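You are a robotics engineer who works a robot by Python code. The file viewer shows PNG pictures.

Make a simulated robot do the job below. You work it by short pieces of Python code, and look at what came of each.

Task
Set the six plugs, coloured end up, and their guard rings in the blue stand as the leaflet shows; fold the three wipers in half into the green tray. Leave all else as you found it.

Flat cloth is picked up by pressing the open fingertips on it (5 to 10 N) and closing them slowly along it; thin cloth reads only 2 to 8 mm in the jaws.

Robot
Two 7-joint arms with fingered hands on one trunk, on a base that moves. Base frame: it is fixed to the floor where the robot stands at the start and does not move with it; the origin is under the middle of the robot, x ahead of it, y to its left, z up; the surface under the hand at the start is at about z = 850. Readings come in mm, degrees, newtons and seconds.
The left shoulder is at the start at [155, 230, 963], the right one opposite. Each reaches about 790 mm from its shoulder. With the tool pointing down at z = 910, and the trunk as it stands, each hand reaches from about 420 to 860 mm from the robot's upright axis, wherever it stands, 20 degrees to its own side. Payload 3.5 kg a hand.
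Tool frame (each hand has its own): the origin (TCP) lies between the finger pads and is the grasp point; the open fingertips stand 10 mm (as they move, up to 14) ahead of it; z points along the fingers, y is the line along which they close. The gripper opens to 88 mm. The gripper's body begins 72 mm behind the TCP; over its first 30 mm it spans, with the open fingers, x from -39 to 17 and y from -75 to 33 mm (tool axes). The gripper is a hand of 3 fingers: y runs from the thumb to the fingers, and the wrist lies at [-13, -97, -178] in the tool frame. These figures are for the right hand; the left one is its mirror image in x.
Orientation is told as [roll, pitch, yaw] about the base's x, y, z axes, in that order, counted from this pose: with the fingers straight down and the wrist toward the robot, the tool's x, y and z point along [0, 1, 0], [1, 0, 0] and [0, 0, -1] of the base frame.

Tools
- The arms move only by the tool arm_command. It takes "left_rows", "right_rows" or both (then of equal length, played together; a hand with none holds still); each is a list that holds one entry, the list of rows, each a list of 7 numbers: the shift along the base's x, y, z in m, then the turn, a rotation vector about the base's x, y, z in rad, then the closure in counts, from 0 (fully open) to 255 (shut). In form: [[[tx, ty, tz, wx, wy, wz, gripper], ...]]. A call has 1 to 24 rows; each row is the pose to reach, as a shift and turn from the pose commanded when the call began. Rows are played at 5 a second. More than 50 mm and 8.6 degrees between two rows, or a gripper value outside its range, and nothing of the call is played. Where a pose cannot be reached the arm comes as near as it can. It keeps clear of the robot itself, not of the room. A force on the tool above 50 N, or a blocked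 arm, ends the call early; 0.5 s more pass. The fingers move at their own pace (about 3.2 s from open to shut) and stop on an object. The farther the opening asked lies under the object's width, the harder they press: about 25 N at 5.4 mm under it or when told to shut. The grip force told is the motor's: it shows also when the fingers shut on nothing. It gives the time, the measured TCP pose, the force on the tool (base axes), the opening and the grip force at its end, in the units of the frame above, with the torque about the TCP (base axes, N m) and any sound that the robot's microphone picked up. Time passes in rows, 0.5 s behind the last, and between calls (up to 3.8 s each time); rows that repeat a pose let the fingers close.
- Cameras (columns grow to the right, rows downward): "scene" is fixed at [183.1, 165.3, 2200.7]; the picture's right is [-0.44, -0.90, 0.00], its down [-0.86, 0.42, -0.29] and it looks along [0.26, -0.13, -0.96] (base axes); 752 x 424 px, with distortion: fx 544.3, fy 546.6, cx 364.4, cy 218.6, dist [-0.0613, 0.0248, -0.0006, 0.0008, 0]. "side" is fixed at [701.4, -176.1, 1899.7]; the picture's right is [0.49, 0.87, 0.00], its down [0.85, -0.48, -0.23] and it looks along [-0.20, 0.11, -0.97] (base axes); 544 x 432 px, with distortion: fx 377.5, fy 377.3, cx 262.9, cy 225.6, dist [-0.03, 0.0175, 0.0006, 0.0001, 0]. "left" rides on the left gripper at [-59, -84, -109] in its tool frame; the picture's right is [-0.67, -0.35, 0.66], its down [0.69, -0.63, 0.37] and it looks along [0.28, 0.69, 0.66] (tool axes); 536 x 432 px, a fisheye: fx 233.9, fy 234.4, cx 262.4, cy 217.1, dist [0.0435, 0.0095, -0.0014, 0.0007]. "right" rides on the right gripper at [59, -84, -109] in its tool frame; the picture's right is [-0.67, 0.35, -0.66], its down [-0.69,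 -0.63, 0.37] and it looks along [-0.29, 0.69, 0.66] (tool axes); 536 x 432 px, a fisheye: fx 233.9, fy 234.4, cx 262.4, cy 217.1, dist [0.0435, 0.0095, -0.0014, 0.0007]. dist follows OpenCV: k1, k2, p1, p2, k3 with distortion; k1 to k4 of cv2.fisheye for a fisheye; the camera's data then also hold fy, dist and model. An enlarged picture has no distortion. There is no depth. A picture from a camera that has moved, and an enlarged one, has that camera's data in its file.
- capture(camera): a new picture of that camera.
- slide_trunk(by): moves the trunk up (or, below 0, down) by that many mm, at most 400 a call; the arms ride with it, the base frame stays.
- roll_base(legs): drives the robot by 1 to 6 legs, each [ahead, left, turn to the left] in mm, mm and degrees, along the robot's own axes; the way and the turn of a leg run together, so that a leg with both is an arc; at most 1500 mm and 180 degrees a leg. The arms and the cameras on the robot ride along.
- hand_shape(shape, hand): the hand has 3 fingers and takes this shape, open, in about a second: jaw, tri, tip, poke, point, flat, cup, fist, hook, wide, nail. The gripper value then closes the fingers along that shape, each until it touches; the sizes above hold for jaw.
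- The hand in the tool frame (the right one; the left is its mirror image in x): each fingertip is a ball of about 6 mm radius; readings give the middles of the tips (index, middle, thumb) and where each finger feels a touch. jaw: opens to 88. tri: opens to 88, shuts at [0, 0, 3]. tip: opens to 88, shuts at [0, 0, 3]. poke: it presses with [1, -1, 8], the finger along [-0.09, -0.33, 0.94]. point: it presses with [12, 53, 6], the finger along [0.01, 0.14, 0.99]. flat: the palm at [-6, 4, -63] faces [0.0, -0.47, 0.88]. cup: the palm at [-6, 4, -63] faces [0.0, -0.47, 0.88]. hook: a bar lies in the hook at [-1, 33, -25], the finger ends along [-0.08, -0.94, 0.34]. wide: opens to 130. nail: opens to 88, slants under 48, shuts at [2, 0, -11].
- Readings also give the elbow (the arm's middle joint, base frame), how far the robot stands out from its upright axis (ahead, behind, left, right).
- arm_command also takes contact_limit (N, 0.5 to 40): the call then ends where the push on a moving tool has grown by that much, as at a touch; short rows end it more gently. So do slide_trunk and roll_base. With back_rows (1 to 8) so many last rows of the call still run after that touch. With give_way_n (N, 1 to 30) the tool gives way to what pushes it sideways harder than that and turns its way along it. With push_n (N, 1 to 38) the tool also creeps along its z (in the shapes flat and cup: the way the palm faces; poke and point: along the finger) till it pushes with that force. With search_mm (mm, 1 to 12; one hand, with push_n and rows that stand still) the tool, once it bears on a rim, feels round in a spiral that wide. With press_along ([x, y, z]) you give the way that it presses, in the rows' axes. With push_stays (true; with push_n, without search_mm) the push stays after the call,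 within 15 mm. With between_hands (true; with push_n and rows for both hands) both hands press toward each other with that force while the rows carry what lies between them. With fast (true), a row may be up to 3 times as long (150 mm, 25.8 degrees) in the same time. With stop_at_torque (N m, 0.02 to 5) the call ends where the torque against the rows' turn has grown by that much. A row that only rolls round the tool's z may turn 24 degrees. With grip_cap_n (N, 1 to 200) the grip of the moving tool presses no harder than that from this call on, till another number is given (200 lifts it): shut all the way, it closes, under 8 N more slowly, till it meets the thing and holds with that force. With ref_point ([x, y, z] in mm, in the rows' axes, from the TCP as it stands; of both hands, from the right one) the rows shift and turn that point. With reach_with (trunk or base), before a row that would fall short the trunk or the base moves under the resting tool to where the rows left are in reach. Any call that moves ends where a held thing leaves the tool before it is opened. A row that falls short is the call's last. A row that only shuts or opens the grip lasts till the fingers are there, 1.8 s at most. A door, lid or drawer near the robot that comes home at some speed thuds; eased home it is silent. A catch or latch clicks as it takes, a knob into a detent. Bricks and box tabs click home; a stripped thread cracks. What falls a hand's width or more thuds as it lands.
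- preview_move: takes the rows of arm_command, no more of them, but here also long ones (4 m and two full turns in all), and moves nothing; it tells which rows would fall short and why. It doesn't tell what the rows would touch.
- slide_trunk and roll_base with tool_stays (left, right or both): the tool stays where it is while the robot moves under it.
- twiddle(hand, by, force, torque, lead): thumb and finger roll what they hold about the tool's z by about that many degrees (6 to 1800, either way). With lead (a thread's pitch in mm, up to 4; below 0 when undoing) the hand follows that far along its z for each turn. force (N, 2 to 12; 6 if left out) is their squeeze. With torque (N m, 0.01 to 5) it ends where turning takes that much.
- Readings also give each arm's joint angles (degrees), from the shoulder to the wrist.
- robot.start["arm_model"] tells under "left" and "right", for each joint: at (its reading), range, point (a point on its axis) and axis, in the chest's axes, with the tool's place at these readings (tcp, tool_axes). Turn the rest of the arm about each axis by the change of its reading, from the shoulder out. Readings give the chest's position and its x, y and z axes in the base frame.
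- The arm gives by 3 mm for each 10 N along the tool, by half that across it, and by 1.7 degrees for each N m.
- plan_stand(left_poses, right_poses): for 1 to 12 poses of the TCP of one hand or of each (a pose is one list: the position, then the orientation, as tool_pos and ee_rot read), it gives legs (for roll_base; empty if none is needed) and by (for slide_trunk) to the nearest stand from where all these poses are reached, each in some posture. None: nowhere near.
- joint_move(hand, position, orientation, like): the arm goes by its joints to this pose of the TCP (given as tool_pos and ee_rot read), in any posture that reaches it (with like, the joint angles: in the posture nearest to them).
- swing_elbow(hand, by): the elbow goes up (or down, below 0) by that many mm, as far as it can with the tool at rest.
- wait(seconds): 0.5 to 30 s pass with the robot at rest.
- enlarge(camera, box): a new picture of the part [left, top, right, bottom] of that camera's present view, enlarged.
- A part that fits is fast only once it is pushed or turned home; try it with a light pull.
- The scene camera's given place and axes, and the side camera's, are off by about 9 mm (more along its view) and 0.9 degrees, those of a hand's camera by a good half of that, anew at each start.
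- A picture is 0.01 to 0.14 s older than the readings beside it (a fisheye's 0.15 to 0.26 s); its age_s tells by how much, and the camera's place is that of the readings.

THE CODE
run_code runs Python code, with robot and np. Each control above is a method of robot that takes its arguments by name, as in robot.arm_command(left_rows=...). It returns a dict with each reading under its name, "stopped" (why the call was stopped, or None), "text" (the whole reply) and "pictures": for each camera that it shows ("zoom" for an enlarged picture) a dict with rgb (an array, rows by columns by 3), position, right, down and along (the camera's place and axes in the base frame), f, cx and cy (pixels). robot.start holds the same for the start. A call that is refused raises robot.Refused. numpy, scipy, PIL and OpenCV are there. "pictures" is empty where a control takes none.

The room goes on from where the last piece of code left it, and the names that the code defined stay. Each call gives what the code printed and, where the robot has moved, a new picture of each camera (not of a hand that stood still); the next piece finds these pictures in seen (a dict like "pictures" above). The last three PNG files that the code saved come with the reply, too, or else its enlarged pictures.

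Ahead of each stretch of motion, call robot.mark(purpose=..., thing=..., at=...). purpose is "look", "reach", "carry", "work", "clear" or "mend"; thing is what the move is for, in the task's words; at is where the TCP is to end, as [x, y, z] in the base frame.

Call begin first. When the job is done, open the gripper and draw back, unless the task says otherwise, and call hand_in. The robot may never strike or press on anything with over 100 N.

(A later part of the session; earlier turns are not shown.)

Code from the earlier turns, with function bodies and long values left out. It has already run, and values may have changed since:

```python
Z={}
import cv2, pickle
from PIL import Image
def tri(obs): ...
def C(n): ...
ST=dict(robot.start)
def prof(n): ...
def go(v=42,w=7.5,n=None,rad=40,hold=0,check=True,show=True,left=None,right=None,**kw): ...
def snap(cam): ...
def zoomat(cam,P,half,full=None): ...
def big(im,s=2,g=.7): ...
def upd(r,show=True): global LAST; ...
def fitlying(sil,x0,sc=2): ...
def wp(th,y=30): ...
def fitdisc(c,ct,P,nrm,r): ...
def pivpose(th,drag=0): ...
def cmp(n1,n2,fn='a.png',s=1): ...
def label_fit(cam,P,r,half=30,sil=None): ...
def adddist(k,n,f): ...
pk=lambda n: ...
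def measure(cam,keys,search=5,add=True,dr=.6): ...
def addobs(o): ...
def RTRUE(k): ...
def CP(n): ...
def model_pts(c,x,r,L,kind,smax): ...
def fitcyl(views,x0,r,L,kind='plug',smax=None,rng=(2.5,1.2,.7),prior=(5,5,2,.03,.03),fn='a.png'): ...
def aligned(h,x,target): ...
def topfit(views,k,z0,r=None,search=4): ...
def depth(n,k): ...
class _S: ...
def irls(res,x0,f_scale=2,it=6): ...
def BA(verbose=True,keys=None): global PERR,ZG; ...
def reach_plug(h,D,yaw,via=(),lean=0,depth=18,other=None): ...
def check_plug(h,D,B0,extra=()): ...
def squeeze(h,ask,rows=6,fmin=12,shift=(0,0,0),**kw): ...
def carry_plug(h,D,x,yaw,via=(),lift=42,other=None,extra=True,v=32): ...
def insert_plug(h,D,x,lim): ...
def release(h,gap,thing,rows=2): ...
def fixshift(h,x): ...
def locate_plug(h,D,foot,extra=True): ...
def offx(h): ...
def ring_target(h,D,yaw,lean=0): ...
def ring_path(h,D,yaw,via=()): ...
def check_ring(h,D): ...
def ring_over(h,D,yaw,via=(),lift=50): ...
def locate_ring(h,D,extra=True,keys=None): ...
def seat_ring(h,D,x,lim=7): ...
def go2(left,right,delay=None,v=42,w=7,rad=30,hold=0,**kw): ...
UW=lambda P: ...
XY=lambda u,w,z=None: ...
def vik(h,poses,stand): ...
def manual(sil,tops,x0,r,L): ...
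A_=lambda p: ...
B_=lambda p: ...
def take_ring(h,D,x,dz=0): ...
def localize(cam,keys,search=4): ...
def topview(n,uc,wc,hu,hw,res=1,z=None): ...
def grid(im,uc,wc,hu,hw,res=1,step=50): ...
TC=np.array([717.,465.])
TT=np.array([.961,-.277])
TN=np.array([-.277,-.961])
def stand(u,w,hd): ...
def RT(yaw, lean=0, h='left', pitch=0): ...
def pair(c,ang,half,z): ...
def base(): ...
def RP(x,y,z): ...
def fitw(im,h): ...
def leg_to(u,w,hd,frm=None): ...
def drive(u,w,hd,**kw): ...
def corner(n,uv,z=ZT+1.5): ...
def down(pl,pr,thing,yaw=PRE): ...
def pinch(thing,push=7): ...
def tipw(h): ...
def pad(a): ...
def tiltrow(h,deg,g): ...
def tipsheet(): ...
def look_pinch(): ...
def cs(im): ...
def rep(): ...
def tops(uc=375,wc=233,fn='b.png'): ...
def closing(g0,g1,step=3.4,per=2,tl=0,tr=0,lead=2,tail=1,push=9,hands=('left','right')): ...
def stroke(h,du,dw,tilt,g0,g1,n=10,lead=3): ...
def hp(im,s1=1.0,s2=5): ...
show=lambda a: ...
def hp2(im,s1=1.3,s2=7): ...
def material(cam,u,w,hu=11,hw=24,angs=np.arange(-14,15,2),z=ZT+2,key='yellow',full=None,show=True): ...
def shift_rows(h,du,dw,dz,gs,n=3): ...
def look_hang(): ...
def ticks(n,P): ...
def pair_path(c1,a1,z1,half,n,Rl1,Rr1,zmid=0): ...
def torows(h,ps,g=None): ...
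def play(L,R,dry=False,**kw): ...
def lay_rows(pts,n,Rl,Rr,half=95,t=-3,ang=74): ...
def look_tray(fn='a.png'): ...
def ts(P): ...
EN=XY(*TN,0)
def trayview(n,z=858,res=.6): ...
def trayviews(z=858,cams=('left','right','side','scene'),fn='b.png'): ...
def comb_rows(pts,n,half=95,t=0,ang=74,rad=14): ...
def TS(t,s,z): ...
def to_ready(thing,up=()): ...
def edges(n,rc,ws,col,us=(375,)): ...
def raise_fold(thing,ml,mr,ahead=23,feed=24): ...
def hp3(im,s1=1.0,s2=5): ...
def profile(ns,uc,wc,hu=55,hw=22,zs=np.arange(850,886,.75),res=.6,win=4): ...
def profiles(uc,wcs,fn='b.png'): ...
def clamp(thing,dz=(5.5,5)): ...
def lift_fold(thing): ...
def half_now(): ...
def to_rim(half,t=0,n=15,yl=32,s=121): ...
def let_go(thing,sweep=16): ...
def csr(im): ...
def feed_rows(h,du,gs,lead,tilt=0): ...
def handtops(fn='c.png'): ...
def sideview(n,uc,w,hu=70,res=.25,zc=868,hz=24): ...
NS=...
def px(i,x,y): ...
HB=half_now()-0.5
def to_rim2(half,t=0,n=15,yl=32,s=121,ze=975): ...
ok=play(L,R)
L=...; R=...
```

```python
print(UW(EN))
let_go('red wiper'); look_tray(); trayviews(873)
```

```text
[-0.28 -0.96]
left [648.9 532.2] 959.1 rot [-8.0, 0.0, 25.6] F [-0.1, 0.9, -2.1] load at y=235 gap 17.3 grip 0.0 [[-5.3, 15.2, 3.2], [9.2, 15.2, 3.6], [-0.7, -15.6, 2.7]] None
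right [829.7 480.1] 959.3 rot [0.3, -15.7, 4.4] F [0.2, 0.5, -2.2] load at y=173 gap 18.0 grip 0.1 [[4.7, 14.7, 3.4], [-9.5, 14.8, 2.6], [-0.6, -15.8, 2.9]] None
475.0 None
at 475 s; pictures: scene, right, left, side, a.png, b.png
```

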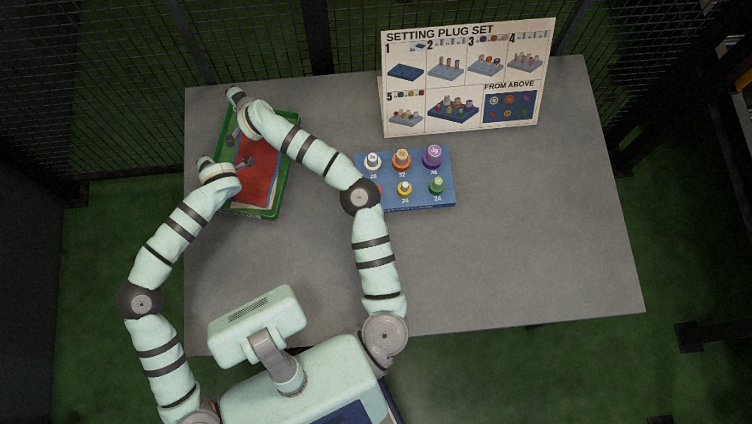

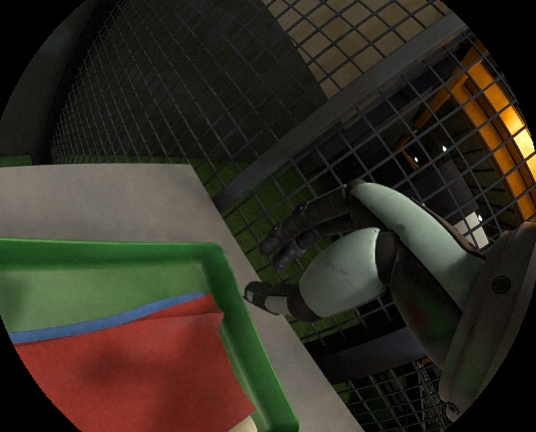

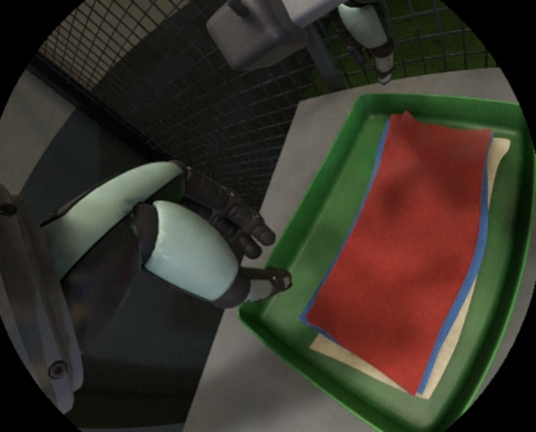

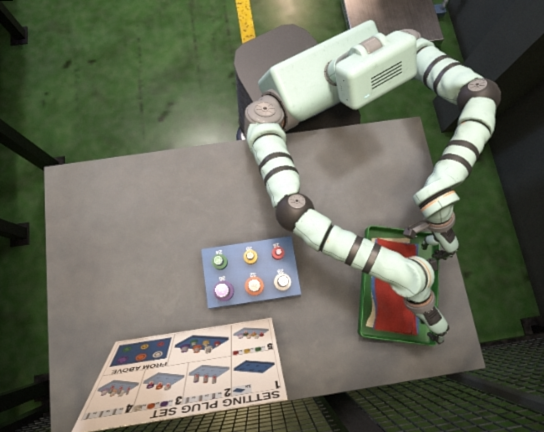

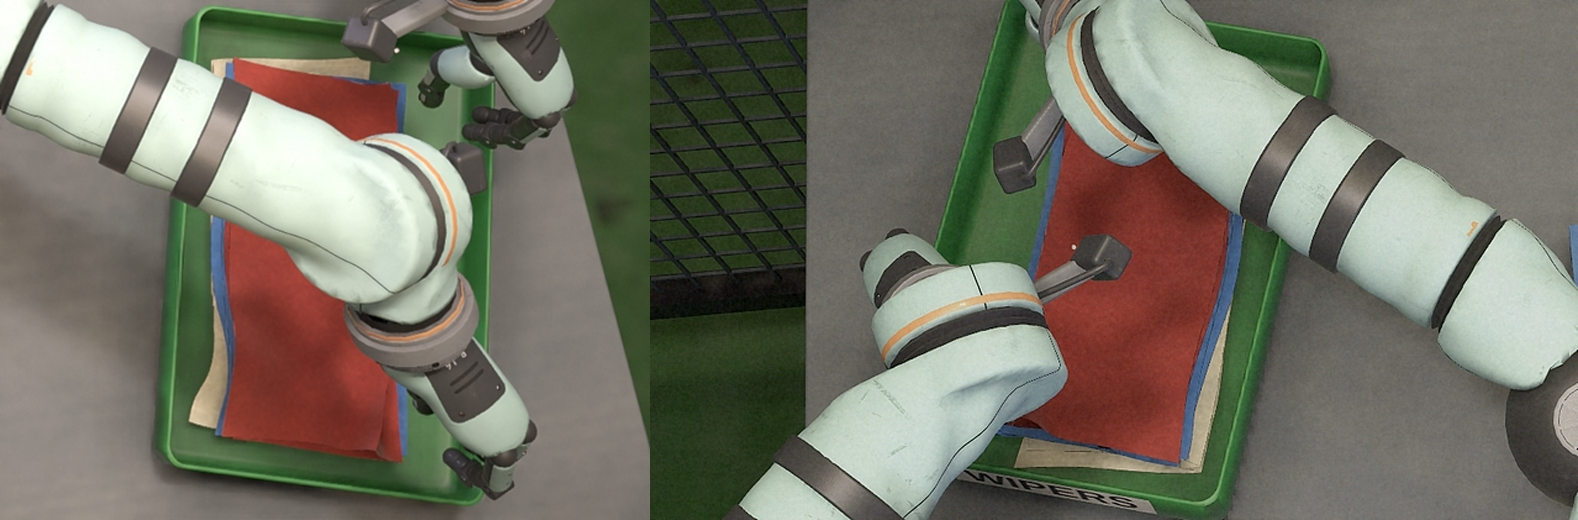

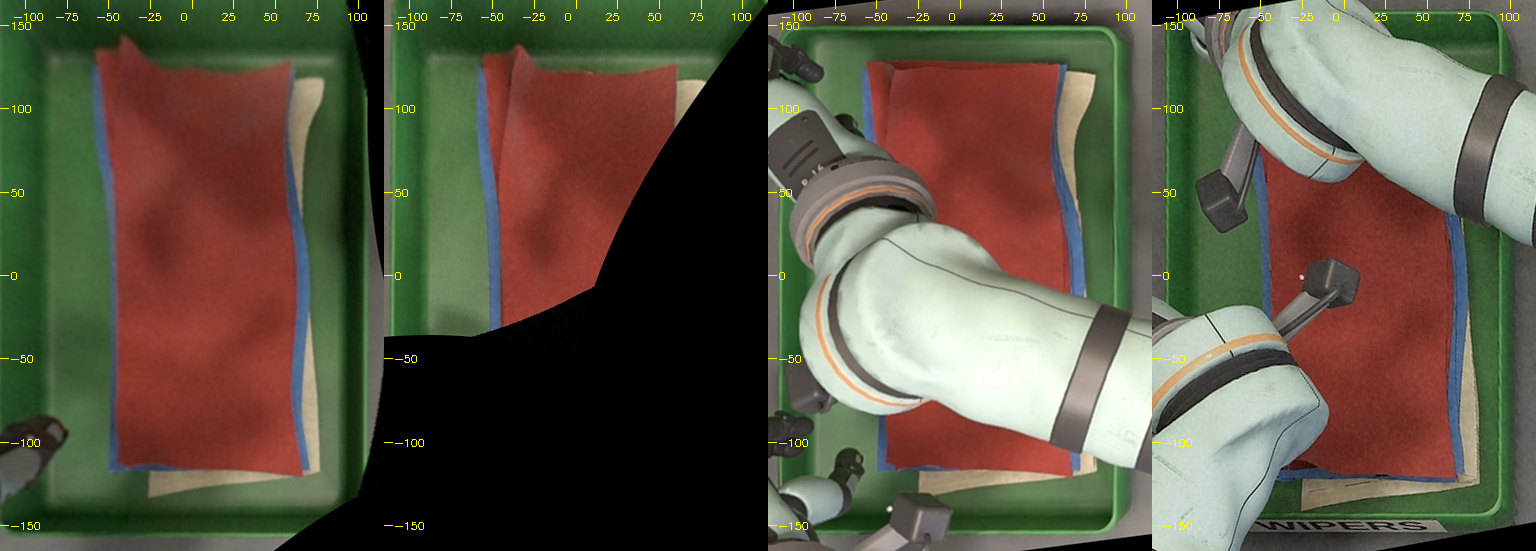

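```python
g=0; PIT=0; PRE=0
b,Rb,hd=base(); tl,tr=RP(450,150,1010),RP(450,-130,1010)
print(UW(tl),UW(tr))
robot.mark(purpose='clear',thing='red wiper',at=list(tl))
go(left=[(tl,RT(hd+21,0,'left',0),0)],right=[(tr,RT(hd+21,0,'right',0),0)],v=36,w=6,hold=2,grip_cap_n=200); rep()
s=snap('side'); c=snap('scene'); M=TS(0,0,870)
ns=[zoomat('side',M,170,s),zoomat('scene',M,170,c)]
Image.fromarray(np.hstack([fitw(big(Z[n]['rgb'],1,1),560) for n in ns])).save('a.png'); trayviews(873)
```

```text
[369.36 620.52] [465.6  357.57]
left [368.9 619.8] 1009.9 rot [-0.1, -0.1, -0.7] F [0.1, 1.5, -0.1] load at y=114 gap 81.9 grip 0.0 [[-4.5, 48.2, 2.9], [9.9, 49.6, 3.6], [0.3, -50.0, 1.4]] None
right [465.5 357.2] 1010.4 rot [-0.3, -0.4, -1.0] F [0.3, -0.2, -0.3] load at y=-39 gap 81.9 grip 0.1 [[5.5, 48.4, 3.1], [-10.3, 50.3, 3.6], [0.3, -50.1, 1.2]] None
478.9 None
at 481 s; pictures: scene, right, left, side, a.png, b.png
```

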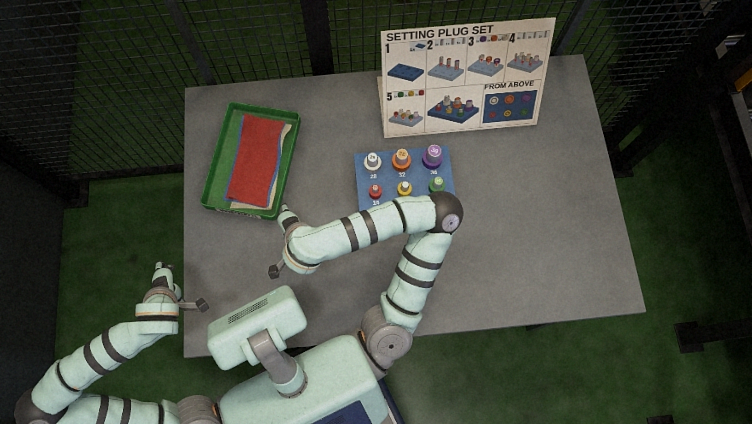

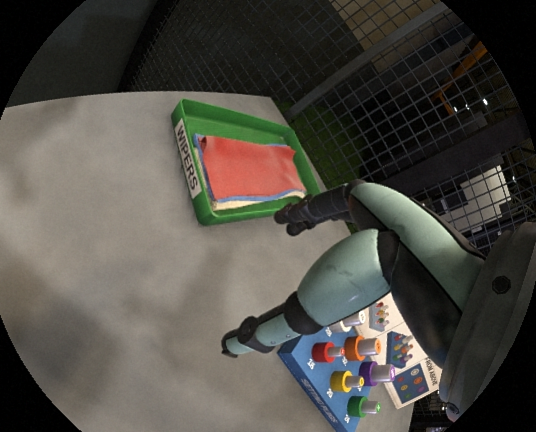

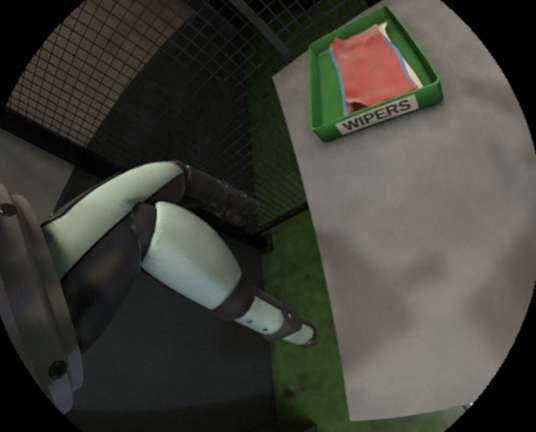

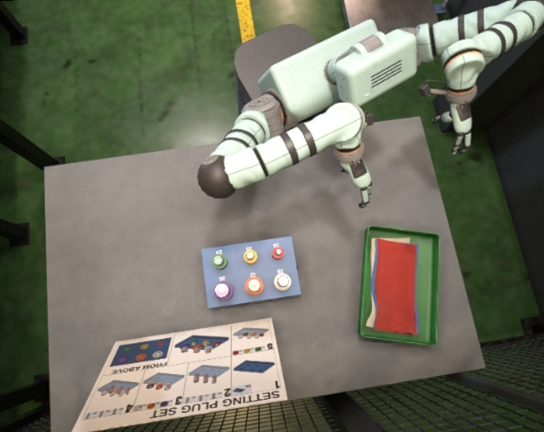

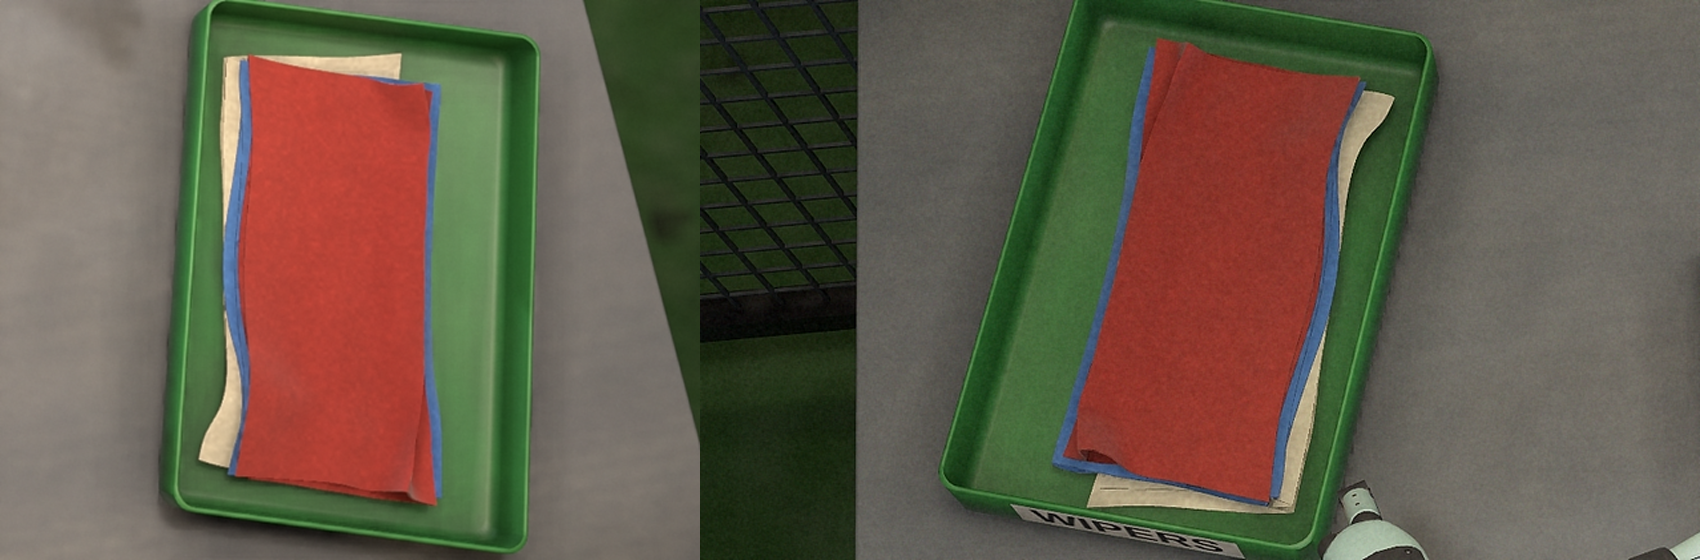

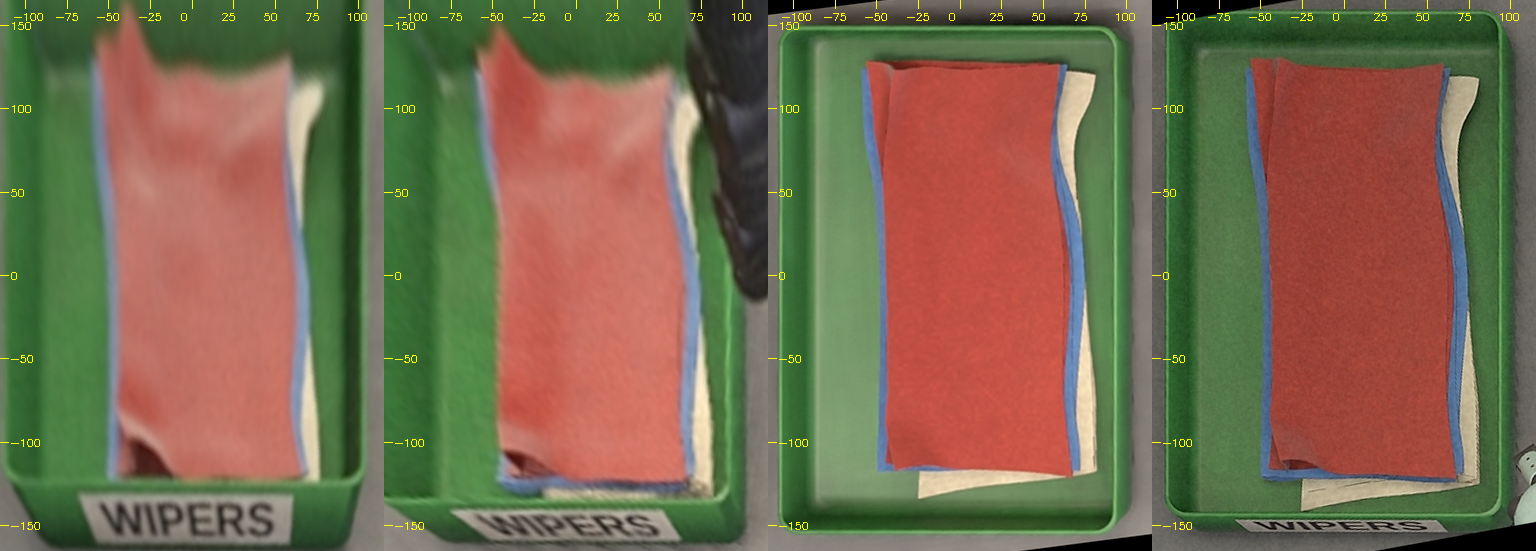

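```python
a=robot.enlarge(camera='side',box=[195,228,310,316])['pictures']['zoom']['rgb']
b=robot.enlarge(camera='scene',box=[345,135,465,220])['pictures']['zoom']['rgb']
c_=robot.enlarge(camera='scene',box=[375,15,560,140])['pictures']['zoom']['rgb']
d_=robot.enlarge(camera='right',box=[275,305,410,430])['pictures']['zoom']['rgb']
ims=[cv2.resize(np.ascontiguousarray(x),(int(x.shape[1]*460/x.shape[0]),460)) for x in (np.rot90(a,2),d_,b,c_)]
r1,r2=np.hstack(ims[:2]),np.hstack(ims[2:]); W=max(r1.shape[1],r2.shape[1])
Image.fromarray(np.vstack([np.pad(x,((0,0),(0,W-x.shape[1]),(0,0))) for x in (r1,r2)])).save('a.png')
```

```text
at 483 s; pictures: a.png
```

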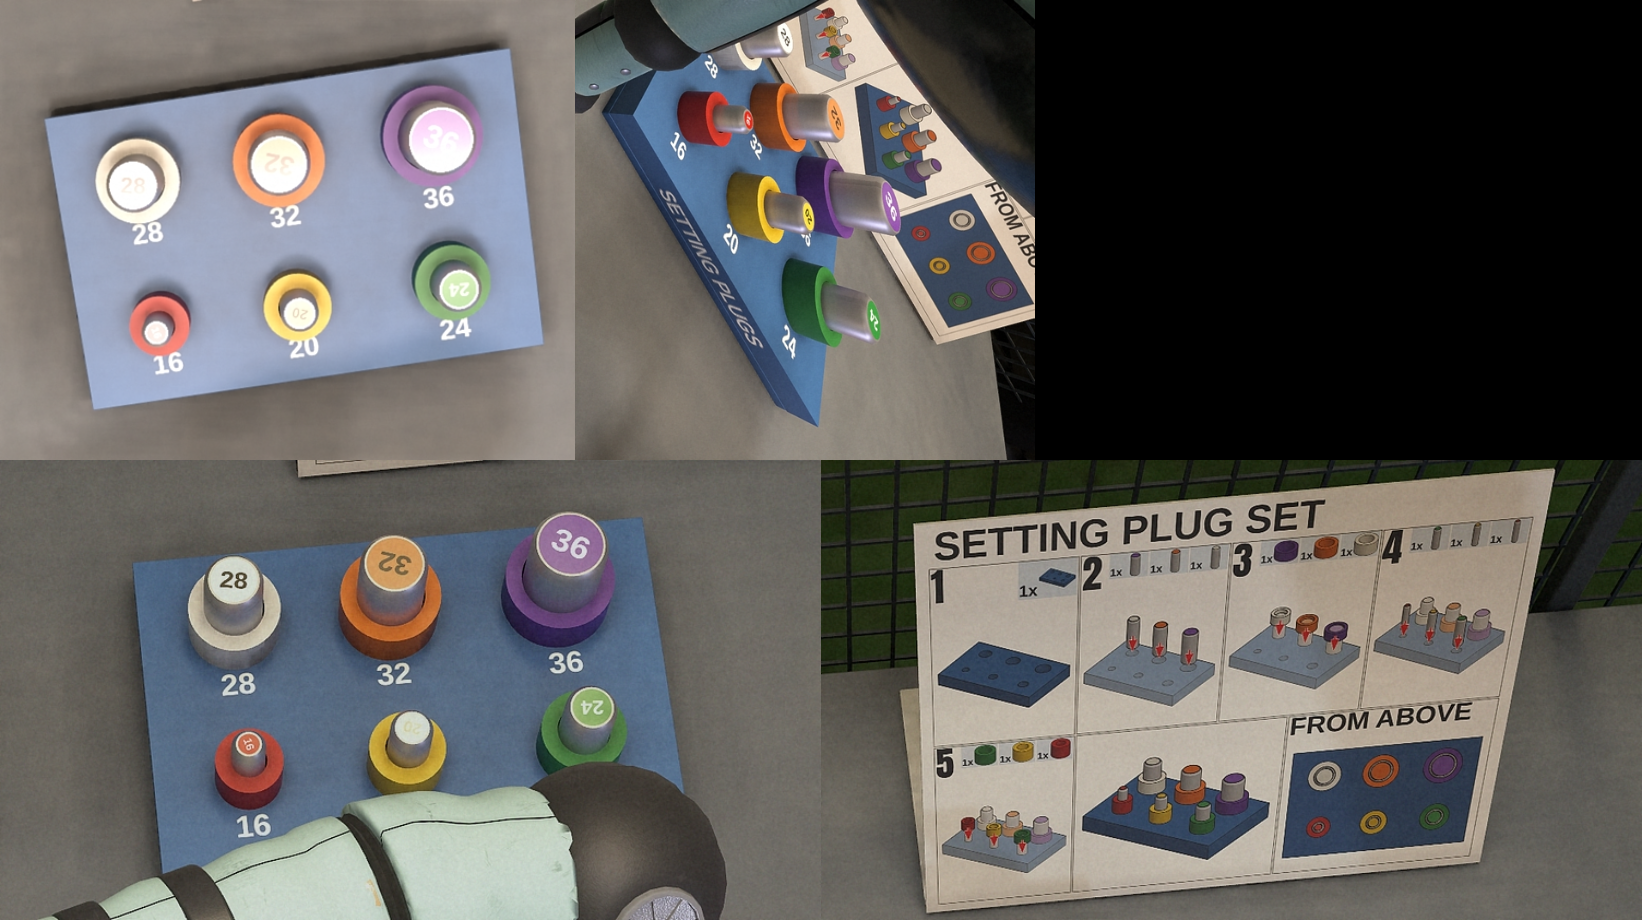

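Request:
hand_in()

```text
Handed in.
```

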